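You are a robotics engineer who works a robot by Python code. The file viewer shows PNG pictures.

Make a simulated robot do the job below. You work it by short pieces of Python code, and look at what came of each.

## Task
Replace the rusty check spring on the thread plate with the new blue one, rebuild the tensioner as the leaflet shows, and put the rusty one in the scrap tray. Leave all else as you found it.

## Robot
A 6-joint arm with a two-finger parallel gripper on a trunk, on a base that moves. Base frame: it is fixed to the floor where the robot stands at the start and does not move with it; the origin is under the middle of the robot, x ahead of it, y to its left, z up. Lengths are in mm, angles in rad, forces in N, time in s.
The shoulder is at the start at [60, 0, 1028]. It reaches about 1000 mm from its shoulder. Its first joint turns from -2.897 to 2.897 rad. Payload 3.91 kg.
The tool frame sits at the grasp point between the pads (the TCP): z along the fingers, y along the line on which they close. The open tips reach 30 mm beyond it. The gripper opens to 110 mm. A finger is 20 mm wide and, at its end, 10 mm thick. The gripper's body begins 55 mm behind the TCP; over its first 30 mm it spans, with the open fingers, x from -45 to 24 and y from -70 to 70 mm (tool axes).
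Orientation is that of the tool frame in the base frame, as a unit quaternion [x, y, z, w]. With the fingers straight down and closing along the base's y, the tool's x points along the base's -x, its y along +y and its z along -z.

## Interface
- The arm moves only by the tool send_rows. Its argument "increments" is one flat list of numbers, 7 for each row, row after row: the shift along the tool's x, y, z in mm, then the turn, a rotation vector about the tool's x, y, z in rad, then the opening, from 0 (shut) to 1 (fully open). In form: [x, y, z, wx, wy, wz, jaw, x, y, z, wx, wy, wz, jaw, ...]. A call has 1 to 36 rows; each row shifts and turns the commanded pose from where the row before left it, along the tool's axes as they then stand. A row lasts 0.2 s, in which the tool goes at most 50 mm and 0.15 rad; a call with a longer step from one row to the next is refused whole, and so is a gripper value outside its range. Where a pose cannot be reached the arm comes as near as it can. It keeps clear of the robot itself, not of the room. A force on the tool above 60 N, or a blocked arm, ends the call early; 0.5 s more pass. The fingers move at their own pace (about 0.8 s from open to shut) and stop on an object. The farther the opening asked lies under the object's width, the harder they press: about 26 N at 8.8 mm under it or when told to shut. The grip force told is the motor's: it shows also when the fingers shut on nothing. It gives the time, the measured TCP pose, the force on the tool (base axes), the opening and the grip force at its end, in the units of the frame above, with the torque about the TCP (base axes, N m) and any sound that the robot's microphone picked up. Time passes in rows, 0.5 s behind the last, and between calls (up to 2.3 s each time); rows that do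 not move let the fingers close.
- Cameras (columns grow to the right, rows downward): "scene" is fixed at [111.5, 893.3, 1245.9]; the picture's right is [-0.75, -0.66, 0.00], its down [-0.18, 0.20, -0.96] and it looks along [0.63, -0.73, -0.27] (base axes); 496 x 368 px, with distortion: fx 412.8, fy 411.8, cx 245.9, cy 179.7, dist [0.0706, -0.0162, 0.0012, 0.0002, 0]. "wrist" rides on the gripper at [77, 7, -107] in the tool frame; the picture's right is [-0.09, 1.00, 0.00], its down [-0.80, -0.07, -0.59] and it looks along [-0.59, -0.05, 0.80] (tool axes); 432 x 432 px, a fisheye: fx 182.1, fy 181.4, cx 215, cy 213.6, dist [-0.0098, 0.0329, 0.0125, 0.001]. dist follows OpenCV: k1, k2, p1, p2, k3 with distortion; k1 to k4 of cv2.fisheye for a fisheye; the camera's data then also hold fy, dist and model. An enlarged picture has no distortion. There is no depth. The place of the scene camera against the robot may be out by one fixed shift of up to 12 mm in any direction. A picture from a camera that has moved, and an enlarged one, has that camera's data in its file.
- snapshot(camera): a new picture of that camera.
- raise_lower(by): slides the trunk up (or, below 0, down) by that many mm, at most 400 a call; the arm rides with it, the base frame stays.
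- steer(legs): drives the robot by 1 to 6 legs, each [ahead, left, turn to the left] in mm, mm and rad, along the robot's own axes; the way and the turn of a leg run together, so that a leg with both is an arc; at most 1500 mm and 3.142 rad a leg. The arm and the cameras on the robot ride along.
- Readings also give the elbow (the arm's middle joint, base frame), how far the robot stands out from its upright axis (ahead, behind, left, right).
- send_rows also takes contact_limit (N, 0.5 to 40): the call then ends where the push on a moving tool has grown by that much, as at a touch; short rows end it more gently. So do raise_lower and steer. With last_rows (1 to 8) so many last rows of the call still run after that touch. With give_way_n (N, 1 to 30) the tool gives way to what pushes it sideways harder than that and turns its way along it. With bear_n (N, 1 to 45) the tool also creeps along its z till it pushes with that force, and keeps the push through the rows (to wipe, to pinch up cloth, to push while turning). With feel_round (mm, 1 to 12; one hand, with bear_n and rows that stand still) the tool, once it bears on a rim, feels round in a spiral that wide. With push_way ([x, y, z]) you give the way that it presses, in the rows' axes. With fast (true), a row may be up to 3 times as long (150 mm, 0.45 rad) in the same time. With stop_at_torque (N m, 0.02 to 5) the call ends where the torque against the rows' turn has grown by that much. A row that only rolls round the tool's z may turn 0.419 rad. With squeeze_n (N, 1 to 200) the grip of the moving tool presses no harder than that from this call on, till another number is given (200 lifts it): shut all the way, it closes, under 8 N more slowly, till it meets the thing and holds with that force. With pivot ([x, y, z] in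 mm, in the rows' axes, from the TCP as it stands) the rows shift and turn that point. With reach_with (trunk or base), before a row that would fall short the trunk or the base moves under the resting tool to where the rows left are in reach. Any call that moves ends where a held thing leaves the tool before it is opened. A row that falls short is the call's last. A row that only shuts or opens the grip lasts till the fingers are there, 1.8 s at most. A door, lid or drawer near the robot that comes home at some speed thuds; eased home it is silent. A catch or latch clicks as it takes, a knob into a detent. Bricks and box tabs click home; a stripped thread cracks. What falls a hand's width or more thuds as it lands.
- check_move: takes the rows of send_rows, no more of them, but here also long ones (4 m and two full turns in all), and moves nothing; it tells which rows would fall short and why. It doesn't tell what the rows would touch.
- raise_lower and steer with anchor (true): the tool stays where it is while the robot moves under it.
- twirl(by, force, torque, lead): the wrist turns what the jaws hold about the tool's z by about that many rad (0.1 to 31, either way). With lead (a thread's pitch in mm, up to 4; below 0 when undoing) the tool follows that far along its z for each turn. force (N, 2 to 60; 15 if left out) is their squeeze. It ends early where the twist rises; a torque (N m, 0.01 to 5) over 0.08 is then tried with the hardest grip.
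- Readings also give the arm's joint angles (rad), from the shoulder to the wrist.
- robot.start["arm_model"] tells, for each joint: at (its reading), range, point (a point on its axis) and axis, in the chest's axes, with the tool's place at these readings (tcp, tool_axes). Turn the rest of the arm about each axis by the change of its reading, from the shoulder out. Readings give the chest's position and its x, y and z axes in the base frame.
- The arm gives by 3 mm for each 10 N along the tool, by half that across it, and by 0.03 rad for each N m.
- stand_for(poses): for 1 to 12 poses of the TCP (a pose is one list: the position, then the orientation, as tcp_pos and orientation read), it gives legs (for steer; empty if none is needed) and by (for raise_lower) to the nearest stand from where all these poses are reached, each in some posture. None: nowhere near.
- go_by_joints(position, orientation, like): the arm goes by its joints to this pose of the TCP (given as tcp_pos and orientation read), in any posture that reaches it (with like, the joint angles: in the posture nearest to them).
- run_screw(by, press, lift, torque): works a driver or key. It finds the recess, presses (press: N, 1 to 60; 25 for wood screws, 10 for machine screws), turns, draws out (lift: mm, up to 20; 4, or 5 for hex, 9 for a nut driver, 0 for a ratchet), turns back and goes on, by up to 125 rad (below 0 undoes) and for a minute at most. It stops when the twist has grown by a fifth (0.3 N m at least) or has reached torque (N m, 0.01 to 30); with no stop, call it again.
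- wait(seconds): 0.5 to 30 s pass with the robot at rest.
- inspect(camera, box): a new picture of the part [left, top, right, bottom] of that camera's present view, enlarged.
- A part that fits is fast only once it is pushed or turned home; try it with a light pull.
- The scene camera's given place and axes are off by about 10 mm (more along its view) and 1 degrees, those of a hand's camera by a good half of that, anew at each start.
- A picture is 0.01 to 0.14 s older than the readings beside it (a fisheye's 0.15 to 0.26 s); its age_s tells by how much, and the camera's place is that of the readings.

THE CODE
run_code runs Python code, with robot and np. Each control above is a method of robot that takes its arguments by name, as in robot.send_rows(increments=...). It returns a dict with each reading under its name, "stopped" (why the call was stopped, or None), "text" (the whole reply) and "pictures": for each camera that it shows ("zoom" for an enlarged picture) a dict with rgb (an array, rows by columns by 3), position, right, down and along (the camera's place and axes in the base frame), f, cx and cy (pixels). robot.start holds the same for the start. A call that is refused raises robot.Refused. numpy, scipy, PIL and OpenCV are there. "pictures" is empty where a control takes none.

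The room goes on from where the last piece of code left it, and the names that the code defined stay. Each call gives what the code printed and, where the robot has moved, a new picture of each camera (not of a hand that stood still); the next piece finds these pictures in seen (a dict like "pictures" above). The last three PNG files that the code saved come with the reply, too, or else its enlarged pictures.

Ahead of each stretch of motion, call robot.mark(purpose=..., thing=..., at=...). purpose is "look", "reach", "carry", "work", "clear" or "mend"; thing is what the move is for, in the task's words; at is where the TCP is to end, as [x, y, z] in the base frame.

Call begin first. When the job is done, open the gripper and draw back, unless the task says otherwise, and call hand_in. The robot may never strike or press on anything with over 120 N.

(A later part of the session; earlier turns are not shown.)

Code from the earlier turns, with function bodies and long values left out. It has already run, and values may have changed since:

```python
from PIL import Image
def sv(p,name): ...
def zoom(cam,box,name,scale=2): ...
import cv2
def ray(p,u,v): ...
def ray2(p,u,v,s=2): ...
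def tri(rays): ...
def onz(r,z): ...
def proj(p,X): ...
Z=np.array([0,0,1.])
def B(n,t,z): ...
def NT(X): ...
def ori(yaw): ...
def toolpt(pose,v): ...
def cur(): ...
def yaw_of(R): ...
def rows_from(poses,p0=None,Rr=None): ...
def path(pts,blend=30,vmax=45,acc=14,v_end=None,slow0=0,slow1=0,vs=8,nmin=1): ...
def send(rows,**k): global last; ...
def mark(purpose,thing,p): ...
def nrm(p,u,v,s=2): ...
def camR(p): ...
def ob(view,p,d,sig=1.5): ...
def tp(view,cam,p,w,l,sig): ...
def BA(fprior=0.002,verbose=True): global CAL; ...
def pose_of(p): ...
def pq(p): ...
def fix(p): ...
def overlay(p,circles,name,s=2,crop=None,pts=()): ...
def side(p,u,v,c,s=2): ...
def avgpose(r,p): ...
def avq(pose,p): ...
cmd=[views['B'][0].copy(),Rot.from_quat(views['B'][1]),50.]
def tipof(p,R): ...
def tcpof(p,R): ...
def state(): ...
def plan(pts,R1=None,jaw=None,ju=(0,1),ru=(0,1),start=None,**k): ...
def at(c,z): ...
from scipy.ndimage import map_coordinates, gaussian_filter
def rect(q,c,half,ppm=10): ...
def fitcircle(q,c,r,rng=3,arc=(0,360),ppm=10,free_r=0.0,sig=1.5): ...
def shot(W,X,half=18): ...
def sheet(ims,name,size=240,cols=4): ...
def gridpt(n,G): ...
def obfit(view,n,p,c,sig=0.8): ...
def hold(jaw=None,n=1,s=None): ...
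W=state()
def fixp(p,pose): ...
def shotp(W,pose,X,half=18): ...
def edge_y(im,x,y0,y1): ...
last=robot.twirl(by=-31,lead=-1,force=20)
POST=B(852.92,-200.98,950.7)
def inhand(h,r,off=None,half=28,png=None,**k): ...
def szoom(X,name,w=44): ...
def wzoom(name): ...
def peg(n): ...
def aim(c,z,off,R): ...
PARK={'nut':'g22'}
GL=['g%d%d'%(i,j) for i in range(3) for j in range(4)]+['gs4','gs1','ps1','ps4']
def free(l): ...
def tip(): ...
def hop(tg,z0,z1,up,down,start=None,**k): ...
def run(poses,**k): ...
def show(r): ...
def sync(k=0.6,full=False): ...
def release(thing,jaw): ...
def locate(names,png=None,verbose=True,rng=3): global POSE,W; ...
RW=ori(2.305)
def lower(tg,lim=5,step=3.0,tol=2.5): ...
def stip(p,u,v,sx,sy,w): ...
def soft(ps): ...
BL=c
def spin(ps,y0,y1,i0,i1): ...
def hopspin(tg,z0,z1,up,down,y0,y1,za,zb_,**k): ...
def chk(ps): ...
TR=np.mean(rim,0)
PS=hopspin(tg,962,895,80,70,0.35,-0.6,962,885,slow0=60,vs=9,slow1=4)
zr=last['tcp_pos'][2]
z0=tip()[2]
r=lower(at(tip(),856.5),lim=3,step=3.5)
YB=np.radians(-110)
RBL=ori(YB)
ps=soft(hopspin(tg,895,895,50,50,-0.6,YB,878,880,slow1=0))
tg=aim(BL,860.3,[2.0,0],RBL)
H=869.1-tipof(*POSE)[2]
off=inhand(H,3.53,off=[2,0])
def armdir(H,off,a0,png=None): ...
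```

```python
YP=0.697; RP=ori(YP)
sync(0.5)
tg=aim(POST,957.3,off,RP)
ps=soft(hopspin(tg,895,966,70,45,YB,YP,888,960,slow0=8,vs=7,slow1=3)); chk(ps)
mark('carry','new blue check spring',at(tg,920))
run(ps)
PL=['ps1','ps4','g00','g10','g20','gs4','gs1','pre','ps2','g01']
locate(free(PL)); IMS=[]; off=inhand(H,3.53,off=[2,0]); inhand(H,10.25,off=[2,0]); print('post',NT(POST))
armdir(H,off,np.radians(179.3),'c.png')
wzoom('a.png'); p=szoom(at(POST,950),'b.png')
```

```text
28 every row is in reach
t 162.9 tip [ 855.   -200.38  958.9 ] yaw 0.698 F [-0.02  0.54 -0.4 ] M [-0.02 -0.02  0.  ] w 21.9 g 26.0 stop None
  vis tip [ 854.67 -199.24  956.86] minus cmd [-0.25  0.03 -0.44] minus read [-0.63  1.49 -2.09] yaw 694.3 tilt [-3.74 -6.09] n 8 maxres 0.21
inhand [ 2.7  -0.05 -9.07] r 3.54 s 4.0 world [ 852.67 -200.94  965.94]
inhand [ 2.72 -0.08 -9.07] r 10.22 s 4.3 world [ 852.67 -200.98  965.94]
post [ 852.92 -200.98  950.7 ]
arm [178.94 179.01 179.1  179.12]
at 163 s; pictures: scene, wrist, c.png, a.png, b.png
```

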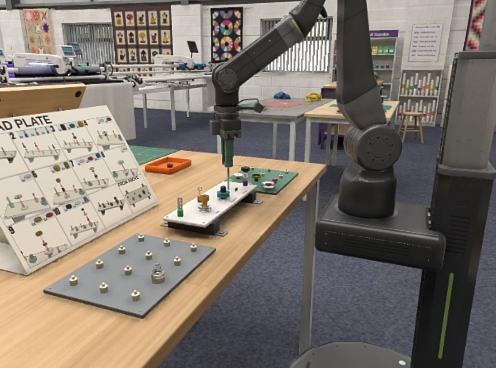

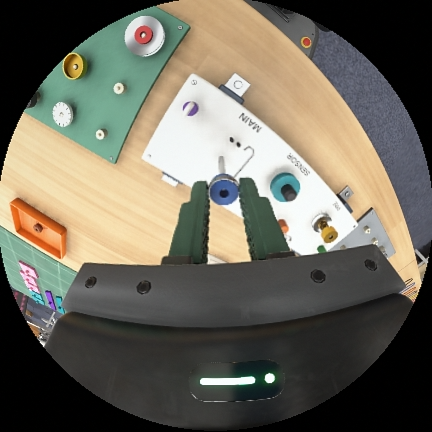

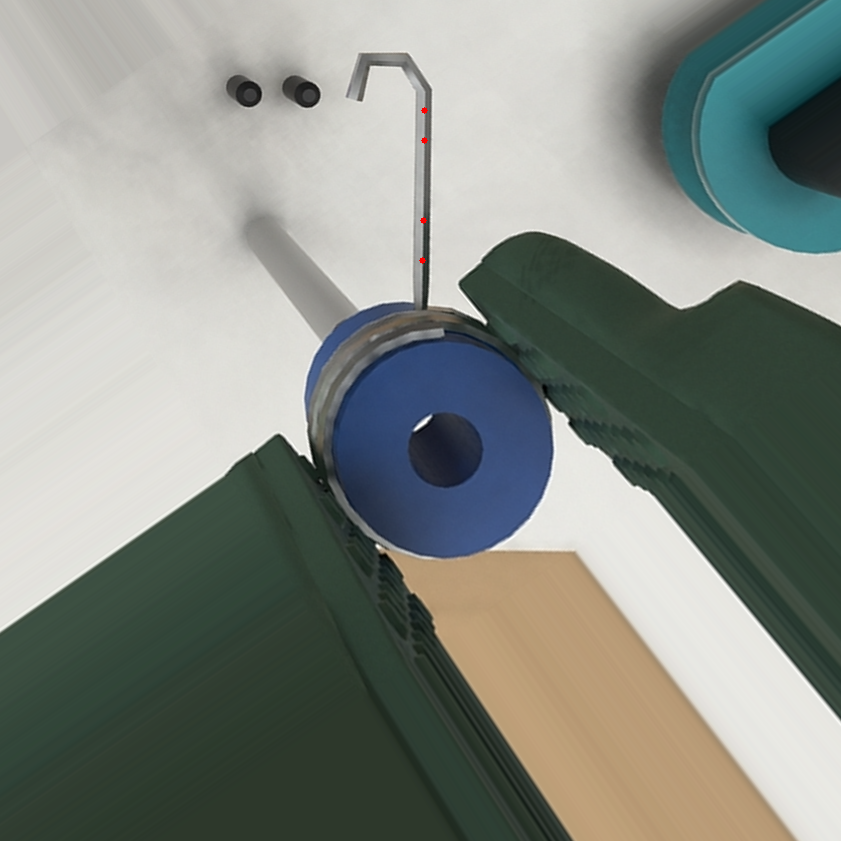

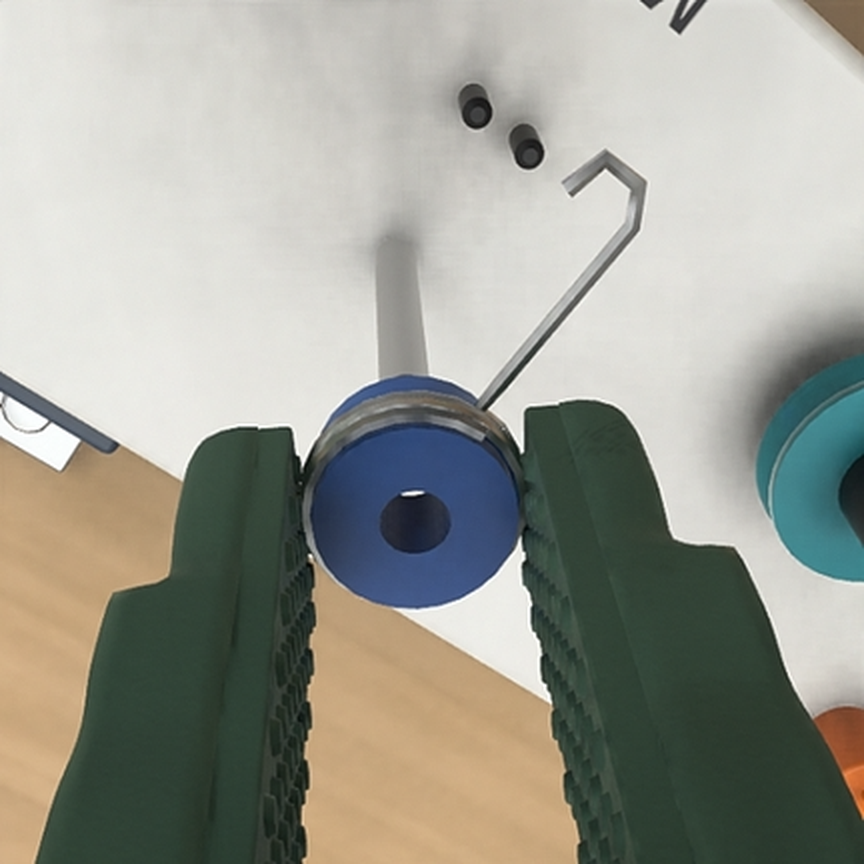

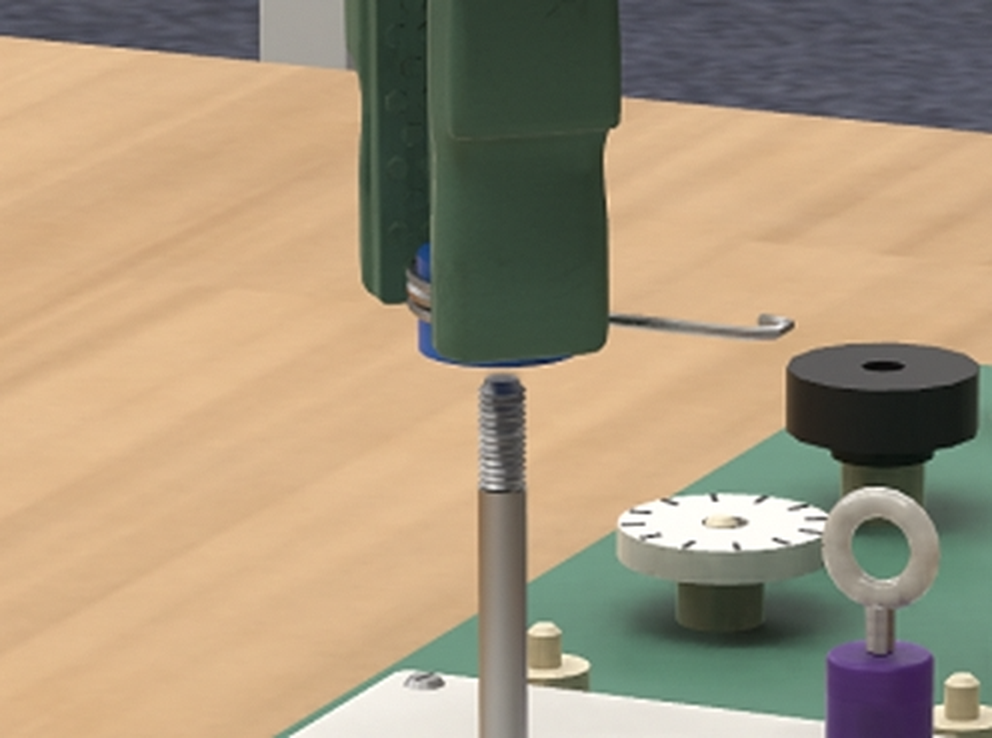

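```python
def slide(tg,lim=8):
    z0=tip()[2]; zs=[z0-1.5,z0-4,z0-7]; n=max(1,int(np.ceil((zs[-1]-tg[2]-3)/4.9)))
    zs+=list(np.linspace(zs[-1],tg[2]+3,n+1)[1:])+[tg[2]+1,tg[2]]
    return run([(at(tg,z),cmd[1],cmd[2]) for z in zs],contact_limit=lim)
sync(0.6)
slide(aim(POST,889.5,off,RP))
locate(free(PL)); inhand(H,10.25,off=[2,0])
wzoom('a.png'); p=szoom(at(POST,905),'b.png')
```

```text
t 166.5 tip [ 855.54 -200.36  892.1 ] yaw 0.698 F [-0.53 -0.87  2.7 ] M [ 0.02  0.02 -0.04] w 21.9 g 26.3 stop None
  vis tip [ 855.03 -199.28  890.83] minus cmd [ 0.08 -0.07  1.33] minus read [ 0.14  0.7  -1.19] yaw 694.1 tilt [-2.63 -6.1 ] n 5 maxres 0.11
inhand [ 2.73 -0.09 -9.07] r 10.23 s 3.3 world [ 853.02 -201.05  899.91]
at 167 s; pictures: scene, wrist, a.png, b.png
```

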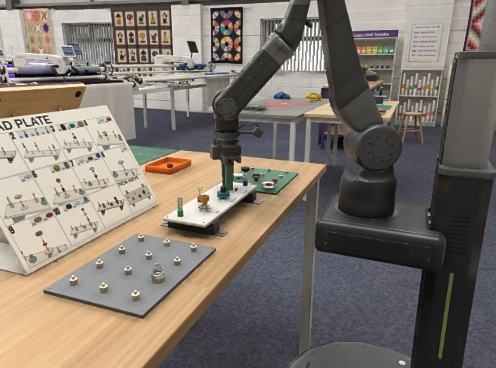

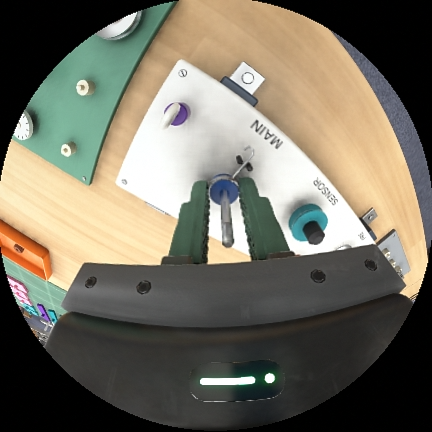

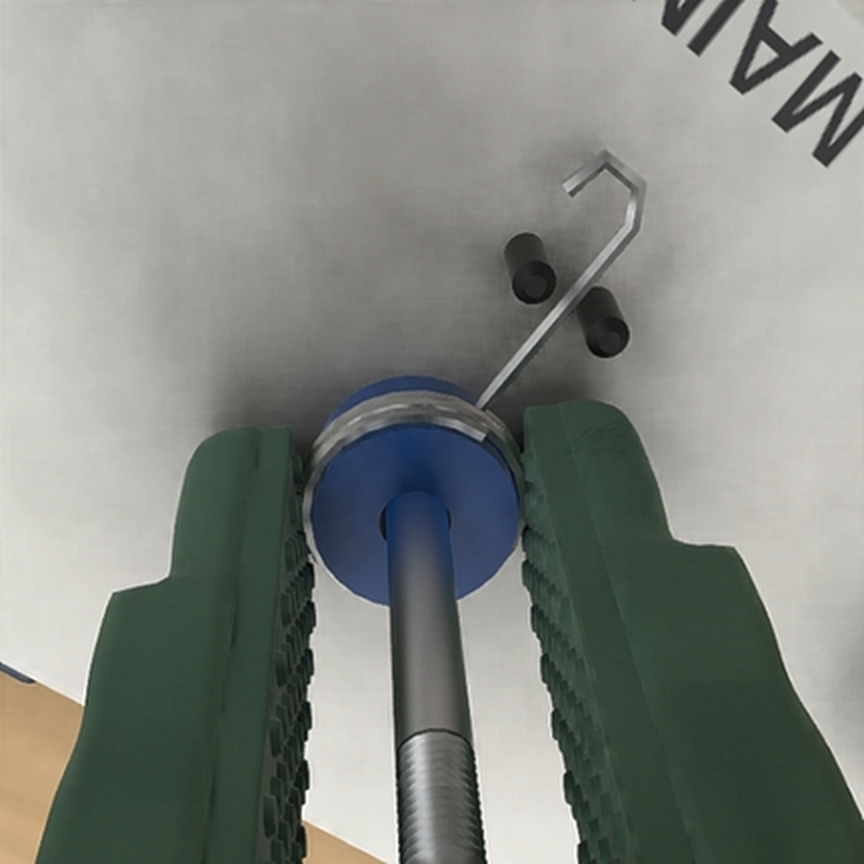

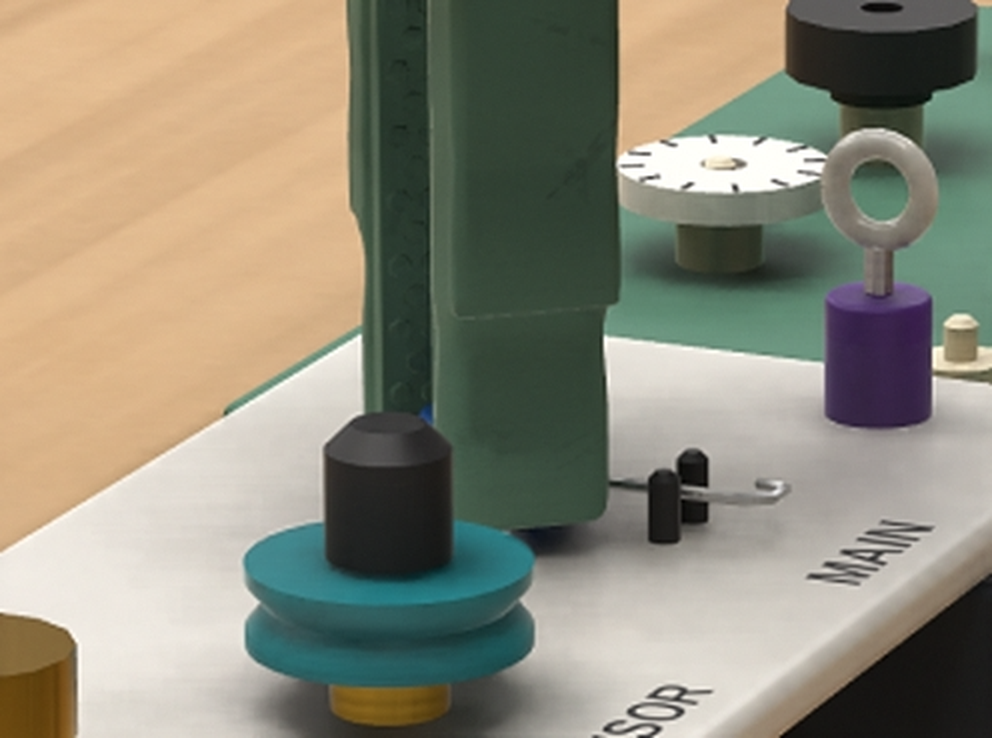

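```python
release('new blue check spring',34)
FE=B(782.3,-411.6,0)
ps=soft(hopspin(at(FE,868),957,895,60,50,YP,2.305,900,885,slow1=3)); chk(ps)
mark('reach','lower felt washer',at(FE,897.3))
run(ps)
locate(free(GL)); o=inhand(870.9-tipof(*POSE)[2],9.48)
FE=tipof(*POSE)+POSE[1].apply(o)
szoom(at(POST,905),'c.png')
sync(0.6)
run([(at(FE,867.2),RW,27),(at(FE,867.2),RW,27),(at(FE,867.2),RW,13)])
locate(free(GL)); H=870.9-tipof(*POSE)[2]; off=inhand(H,9.48)
wzoom('a.png'); p=szoom(peg('g01'),'b.png')
```

```text
t 167.5 tip [ 855.25 -200.26  891.6 ] yaw 0.695 F [-0.03 -0.09  0.  ] M [ 0.03 -0.    0.  ] w 33.6 g 0.1 stop None
    ['mean force: [0.2, -0.08, 0.9]']
19 every row is in reach
t 171.7 tip [ 781.52 -411.89  868.  ] yaw 2.299 F [0.75 0.9  0.  ] M [0.01 0.04 0.  ] w 33.6 g 0.0 stop None
  vis tip [ 781.7  -412.52  868.22] minus cmd [-0.6  -0.92  0.22] minus read [-0.24 -0.83 -0.91] yaw 2300.7 tilt [-2.23 -3.9 ] n 6 maxres 0.12
inhand [-0.59 -1.44 -2.69] r 9.49 s 3.5 world [ 782.39 -411.11  870.9 ]
t 172.5 tip [ 782.7  -410.77  869.1 ] yaw 2.302 F [-0.09  0.03  0.1 ] M [-0.01 -0.02  0.01] w 18.1 g 14.0 stop None
    ['mean force: [0.0, 0.33, 0.61]']
  vis tip [ 782.4  -411.53  867.66] minus cmd [ 0.02 -0.42  0.46] minus read [-0.63 -0.24 -1.34] yaw 2301.1 tilt [-3.97 -3.27] n 6 maxres 0.10
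inhand [-0.08 -0.05 -3.24] r 9.47 s 3.1 world [ 782.4  -411.42  870.9 ]
at 173 s; pictures: scene, wrist, c.png, a.png, b.png
```

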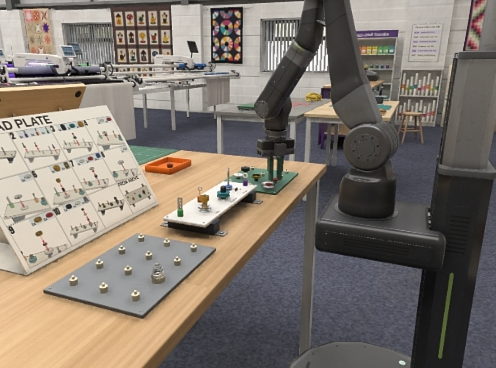

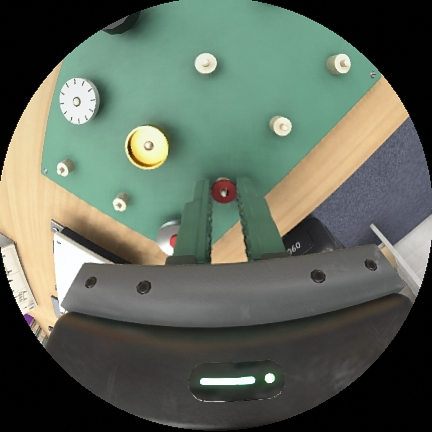

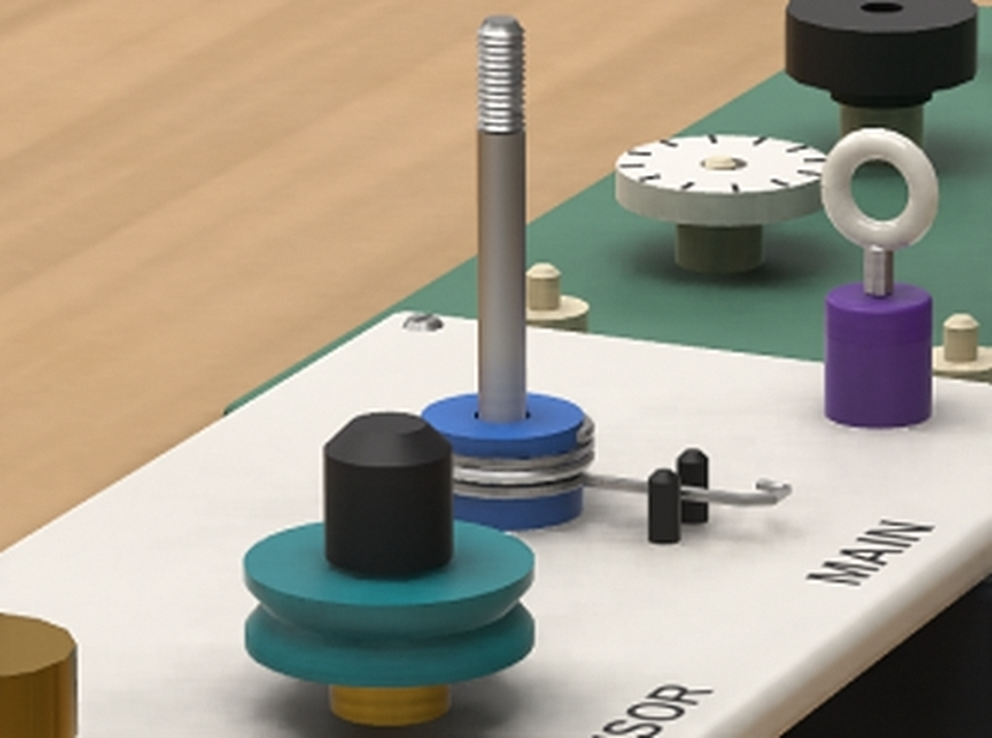

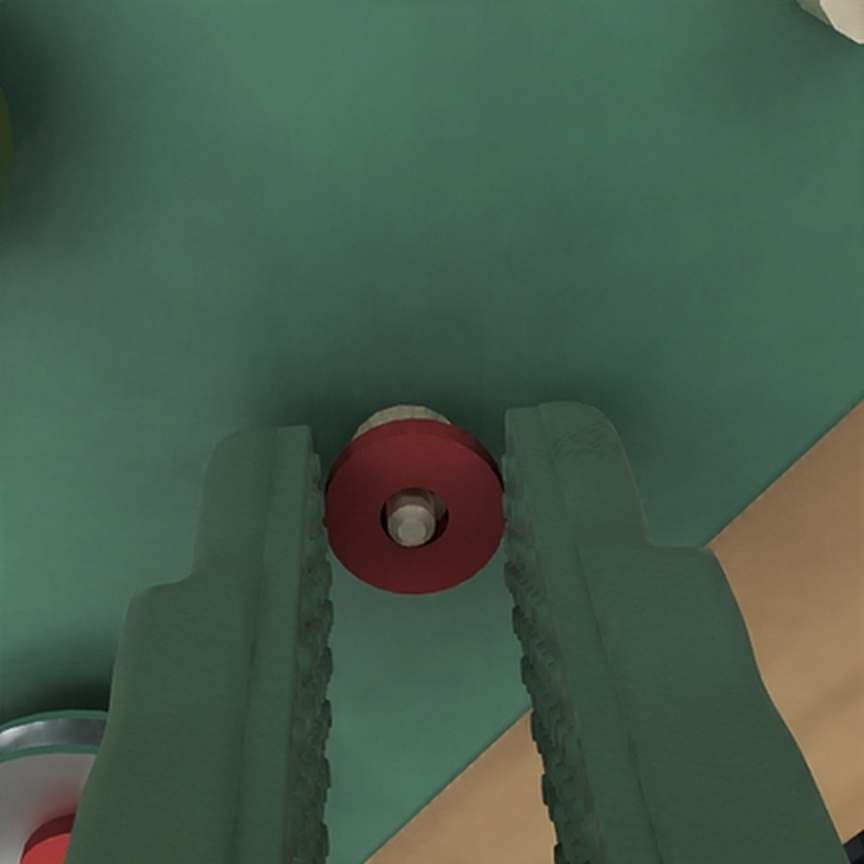

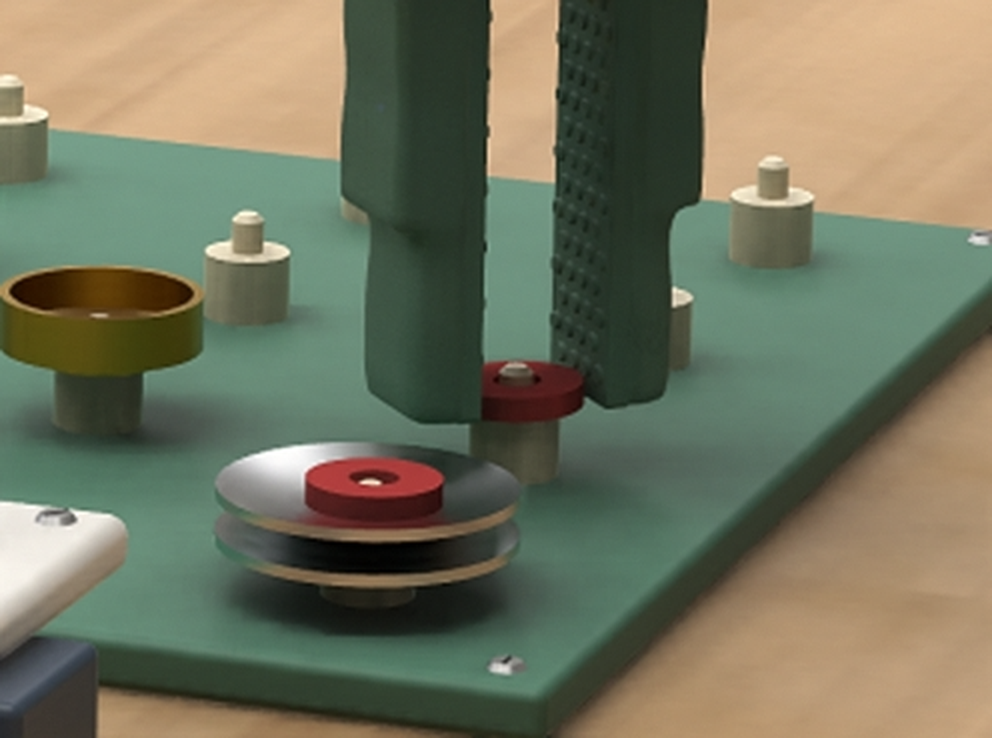

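```python
RW=ori(2.302); cmd[1]=RW
del PARK['felt']
def topost(thing,zh,zend,z0=885):
    sync(0.5)
    tg=aim(POST,zh,off,cmd[1]); mark('carry',thing,at(tg,zend+30))
    run(soft(hop(tg,z0,zh+8,50,40,slow0=6,vs=7,slow1=3)))
    locate(free(PL))
topost('lower felt washer',955,899.5)
off=inhand(H,9.48); o2=inhand(H,3.55); print('post',NT(POST))
wzoom('a.png'); p=szoom(at(POST,950),'b.png')
```

```text
t 175.4 tip [ 852.04 -200.96  955.5 ] yaw 2.302 F [ 0.52 -0.93 -0.3 ] M [-0.   -0.01  0.01] w 18.1 g 14.6 stop None
  vis tip [ 852.01 -200.08  955.73] minus cmd [-0.93  1.    0.73] minus read [-1.31  0.96 -0.31] yaw 2299.7 tilt [-4.01 -3.8 ] n 7 maxres 0.27
inhand [-0.04 -0.02 -3.24] r 9.47 s 4.2 world [ 852.   -200.03  958.97]
inhand [ 0.01 -0.11 -3.24] r 3.54 s 4.3 world [ 852.1  -200.01  958.97]
post [ 852.92 -200.98  950.7 ]
at 175 s; pictures: scene, wrist, a.png, b.png
```

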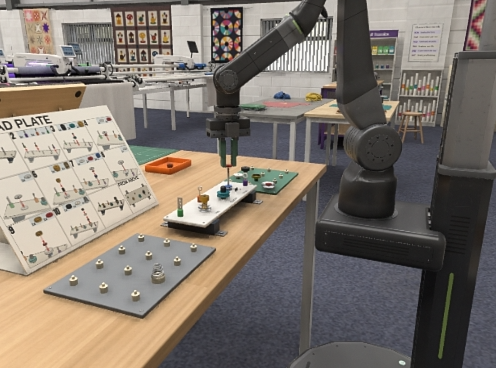

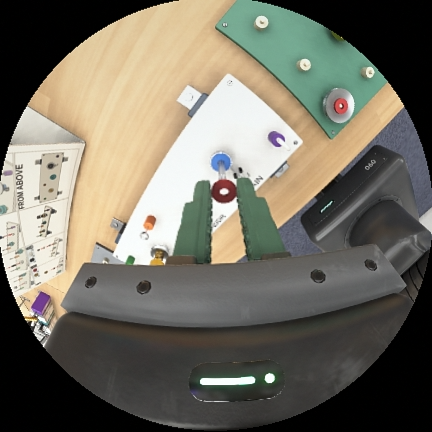

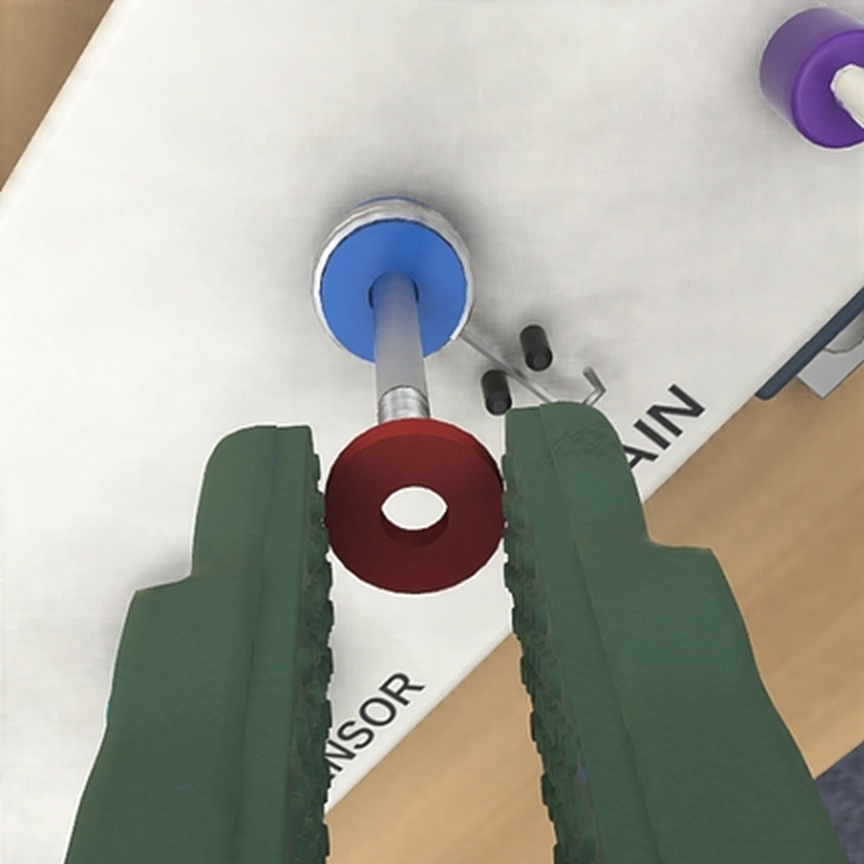

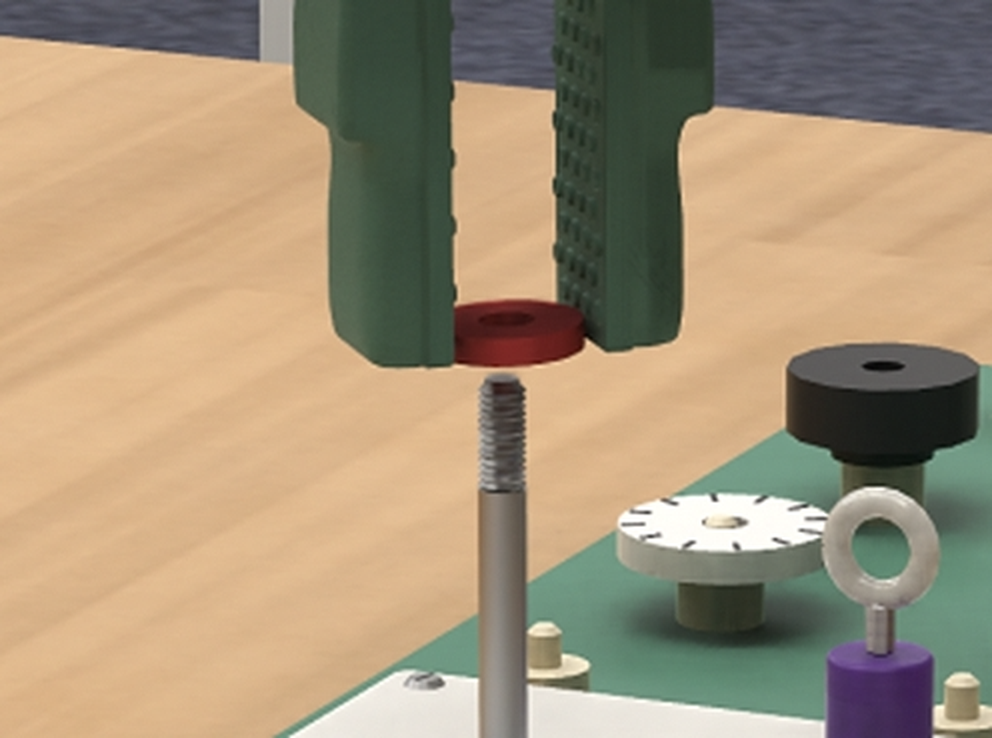

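```python
sync(0.7)
slide(aim(POST,899.3,off,RW),lim=5)
locate(free(PL)); inhand(H,9.48)
wzoom('a.png'); p=szoom(at(POST,905),'b.png')
```

```text
t 178.6 tip [ 852.62 -201.29  900.9 ] yaw 2.299 F [ 0.34 -0.23  0.7 ] M [0.   0.   0.03] w 18.1 g 13.6 stop None
  vis tip [ 852.64 -200.56  900.47] minus cmd [-0.3   0.46  1.17] minus read [-0.24  0.31 -0.89] yaw 2299.6 tilt [-3.01 -4.37] n 5 maxres 0.12
inhand [-0.07 -0.02 -3.24] r 9.45 s 2.9 world [ 852.61 -200.48  903.71]
at 179 s; pictures: scene, wrist, a.png, b.png
```

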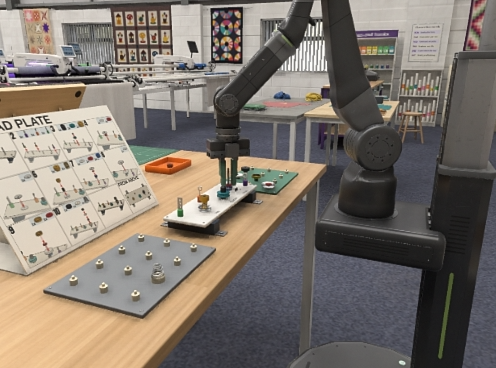

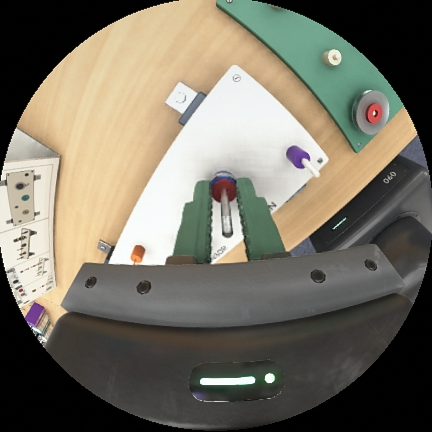

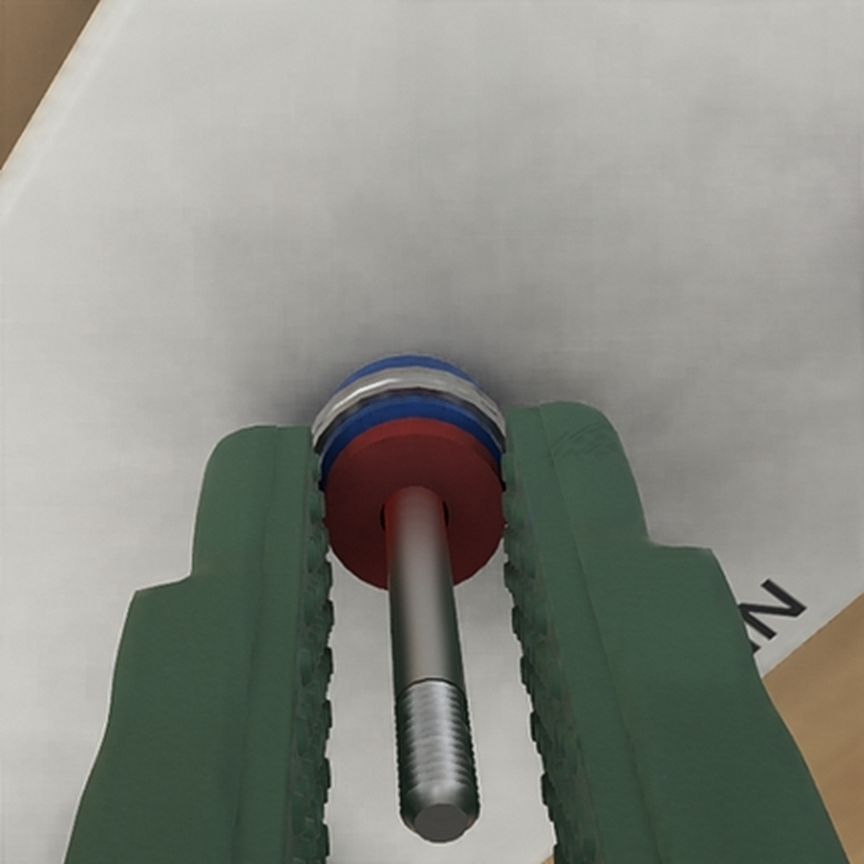

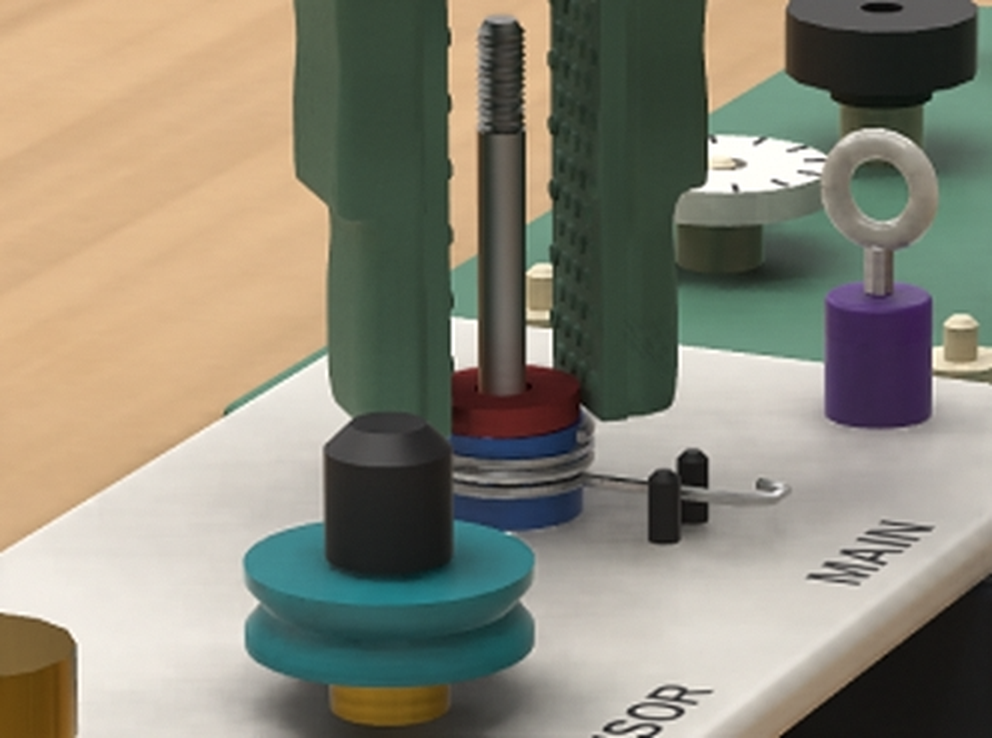

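```python
sync(0.4)
release('lower felt washer',32)
mark('reach','tension discs with the upper felt',at(peg('g00'),892.2))
run(soft(hop(at(peg('g00'),863),957,895,50,45,jaw=54,ju=(.2,.6),slow1=3)))
locate(free(GL)); IMS=[]; o=inhand(871.9-tipof(*POSE)[2],21.15,half=42); inhand(873.6-tipof(*POSE)[2],9.5)
C=tipof(*POSE)+POSE[1].apply(o)
szoom(at(POST,905),'c.png')
sync(0.6)
run([(at(C,862.2),RW,48),(at(C,862.2),RW,48),(at(C,862.2),RW,34)])
locate(free(GL)); H=871.9-tipof(*POSE)[2]; off=inhand(H,21.15,half=42); o2=inhand(H+1.7,9.5)
wzoom('a.png'); p=szoom(peg('g00'),'b.png')
```

```text
t 179.5 tip [ 852.97 -201.61  899.7 ] yaw 2.302 F [-0.67 -0.08  0.3 ] M [-0.   -0.01 -0.02] w 32.1 g 0.0 stop None
    ['mean force: [0.05, 0.02, 0.97]']
t 182.6 tip [ 784.99 -347.07  862.8 ] yaw 2.304 F [-0.75  1.76 -0.9 ] M [-0.02  0.01  0.  ] w 54.1 g 0.0 stop None
  vis tip [ 783.63 -347.43  862.36] minus cmd [ 0.43 -0.69 -0.64] minus read [-2.    0.02 -0.16] yaw 2301.9 tilt [0.1 0. ] n 7 maxres 0.29
inhand [-1.25 -0.49 -9.54] r 21.21 s 4.6 world [ 783.15 -346.17  871.9 ]
inhand [ -0.95   0.38 -11.24] r 9.54 s 5.2 world [ 782.71 -346.97  873.6 ]
t 183.8 tip [ 785.25 -345.83  861.9 ] yaw 2.304 F [ 0.44 -0.26  0.7 ] M [0.01 0.01 0.  ] w 41.3 g 21.1 stop None
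    ['mean force: [-0.07, -0.21, 0.37]']
  vis tip [ 783.59 -346.2   861.84] minus cmd [ 0.44 -0.04 -0.36] minus read [-0.99 -0.27 -0.33] yaw 2302.3 tilt [-1.36 -0.48] n 7 maxres 0.28
inhand [ -0.97  -0.09 -10.06] r 21.33 s 4.5 world [ 783.03 -345.42  871.9 ]
inhand [ -0.5    1.1  -11.76] r 9.60 s 5.2 world [ 782.45 -346.55  873.6 ]
at 184 s; pictures: scene, wrist, c.png, a.png, b.png
```

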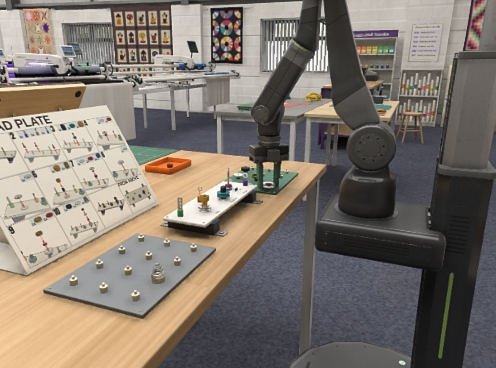

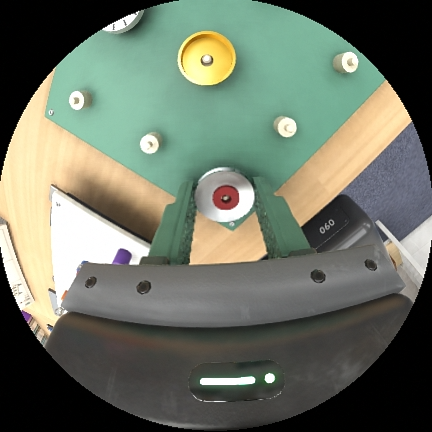

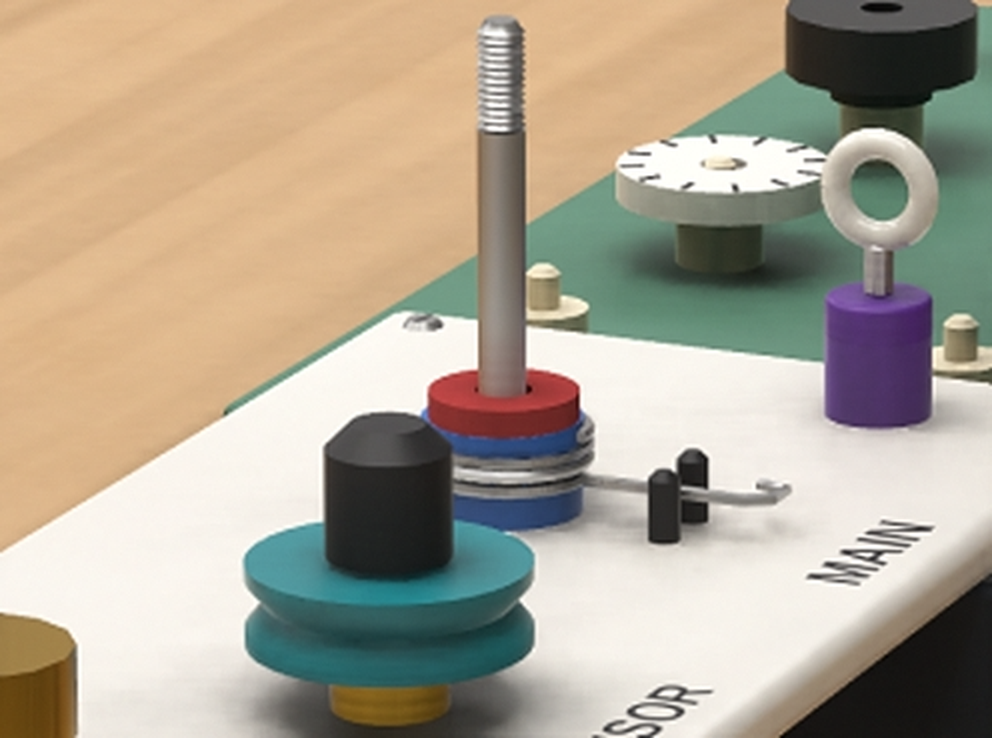

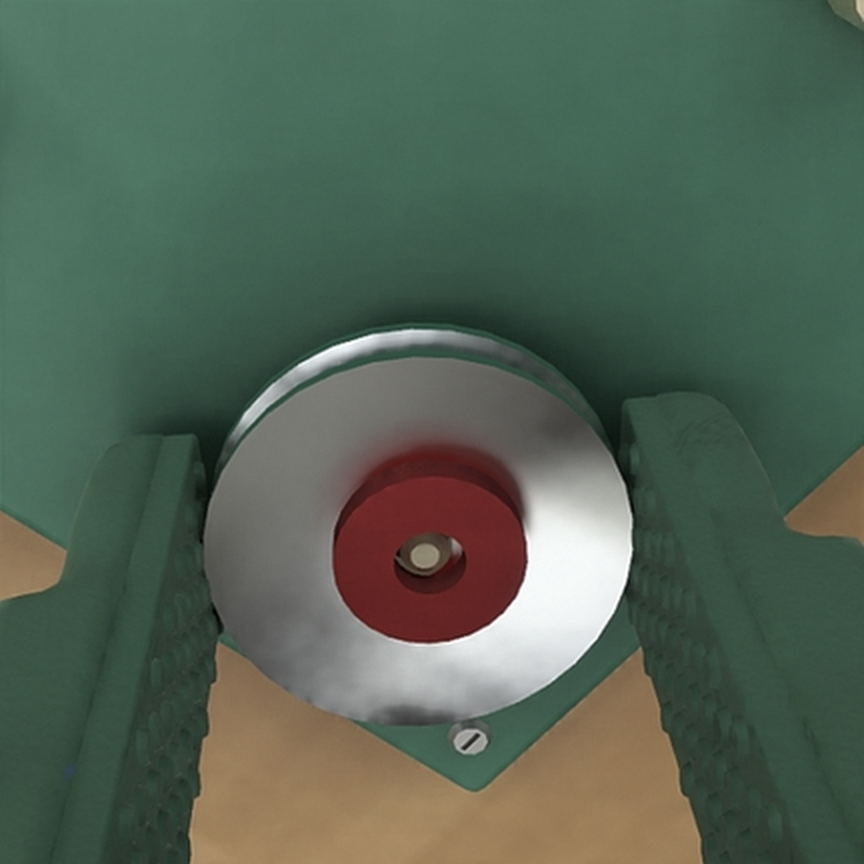

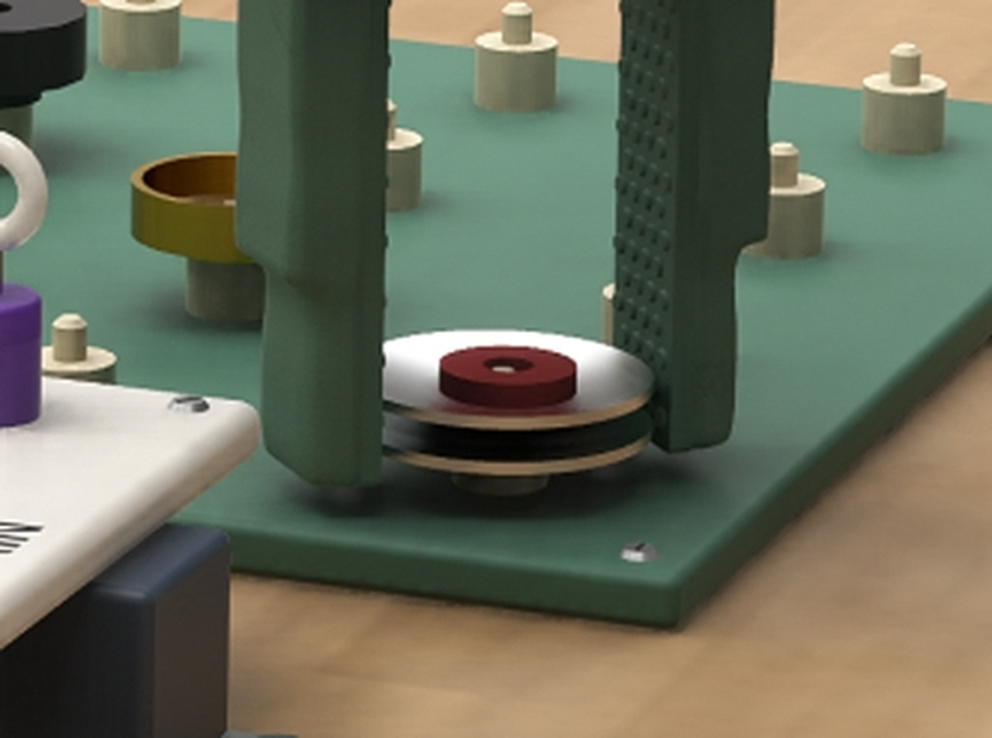

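```python
H=11.3; off=inhand(H,21.1,half=42); o2=inhand(H+1.7,9.5)
off=off+0.35*(o2-off)
del PARK['discs']
topost('tension discs with the upper felt',950.5,896.5,z0=895)
od=inhand(H,21.1,half=42); o2=inhand(H+1.7,9.48); print('post',NT(POST))
wzoom('a.png'); p=szoom(at(POST,952),'b.png',30)
```

```text
inhand [ -0.19  -0.1  -11.3 ] r 21.09 s 4.4 world [ 783.55 -345.99  873.14]
inhand [  0.22   1.12 -13.  ] r 9.50 s 5.2 world [ 782.92 -347.11  874.84]
t 186.4 tip [ 851.77 -201.07  951.  ] yaw 2.304 F [-0.72  0.36  0.  ] M [ 0.01 -0.03 -0.01] w 41.3 g 21.0 stop None
  vis tip [ 852.23 -200.23  950.46] minus cmd [-0.97  0.57 -0.04] minus read [-0.33  1.37 -0.58] yaw 2301.4 tilt [-2.55 -2.32] n 8 maxres 0.22
inhand [ -0.15  -0.09 -11.3 ] r 21.07 s 4.7 world [ 852.23 -200.03  961.76]
inhand [  0.69   1.09 -13.  ] r 9.49 s 5.4 world [ 851.91 -201.44  963.46]
post [ 852.92 -200.98  950.7 ]
at 186 s; pictures: scene, wrist, a.png, b.png
```

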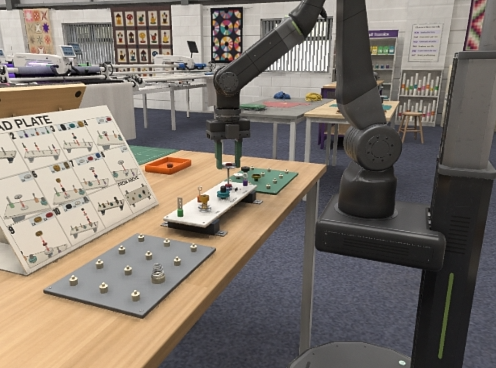

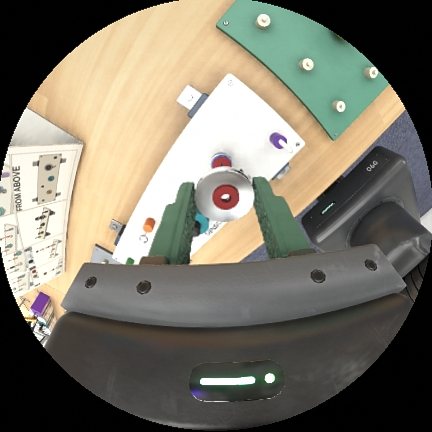

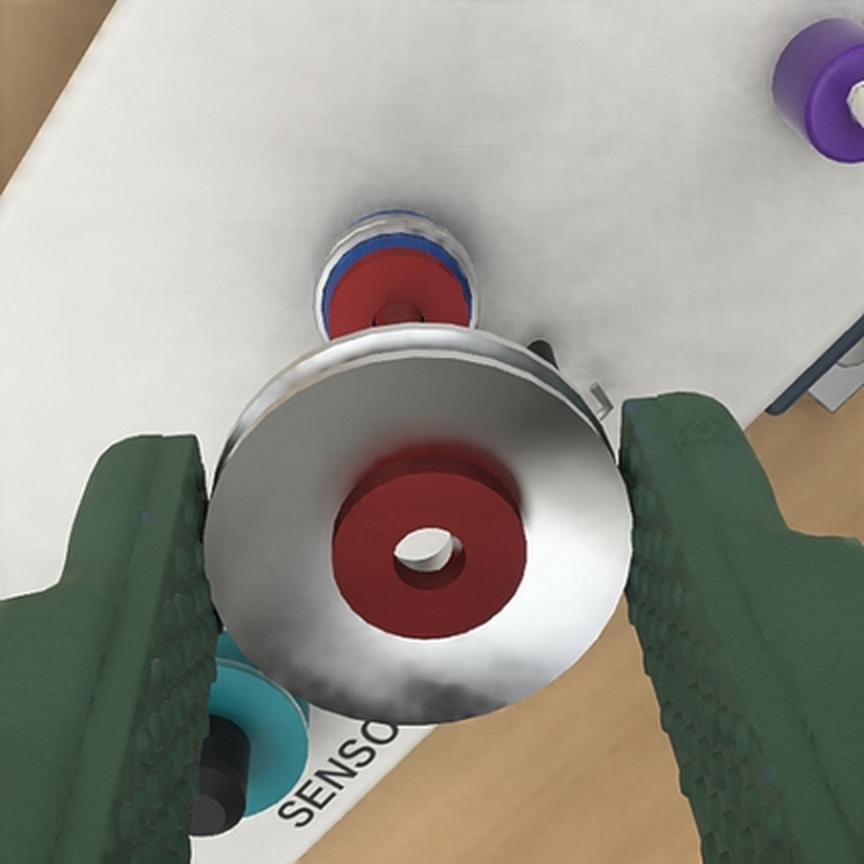

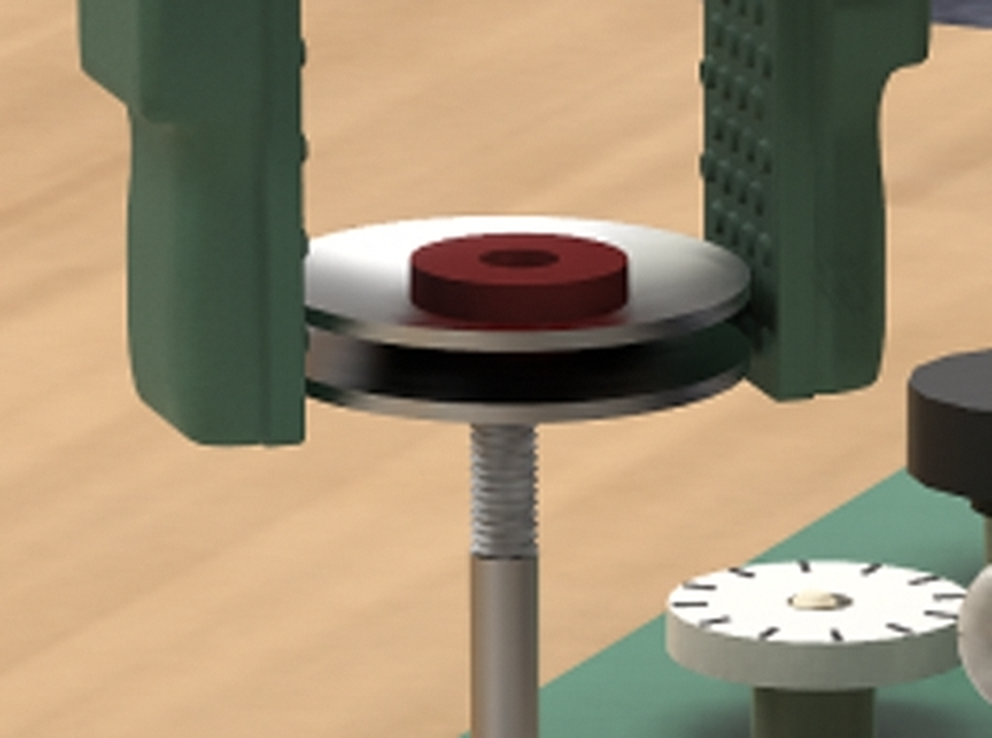

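```python
off=od+0.4*(o2-od); sync(0.8)
tg=aim(POST,935,off,RW)
run([(at(tg,z),RW,34) for z in (949,947,945,943,941,939,937,935)],contact_limit=6)
locate(free(PL)); od=inhand(H,21.1,half=42); o2=inhand(H+1.7,9.48)
wzoom('a.png'); p=szoom(at(POST,945),'b.png',30)
```

```text
t 188.5 tip [ 853.37 -200.48  937.  ] yaw 2.304 F [ 0.26  0.44 -0.2 ] M [ 0.01 -0.    0.05] w 41.3 g 20.9 stop None
  vis tip [ 853.6  -201.11  934.91] minus cmd [ 0.52 -0.52 -0.09] minus read [-0.11  0.07 -1.48] yaw 2301.4 tilt [-2.09 -1.64] n 8 maxres 0.21
inhand [ -0.17  -0.12 -11.3 ] r 21.05 s 4.6 world [ 853.6  -200.88  946.21]
inhand [  0.42   0.95 -13.  ] r 9.50 s 5.3 world [ 853.2  -202.03  947.91]
at 189 s; pictures: scene, wrist, a.png, b.png
```

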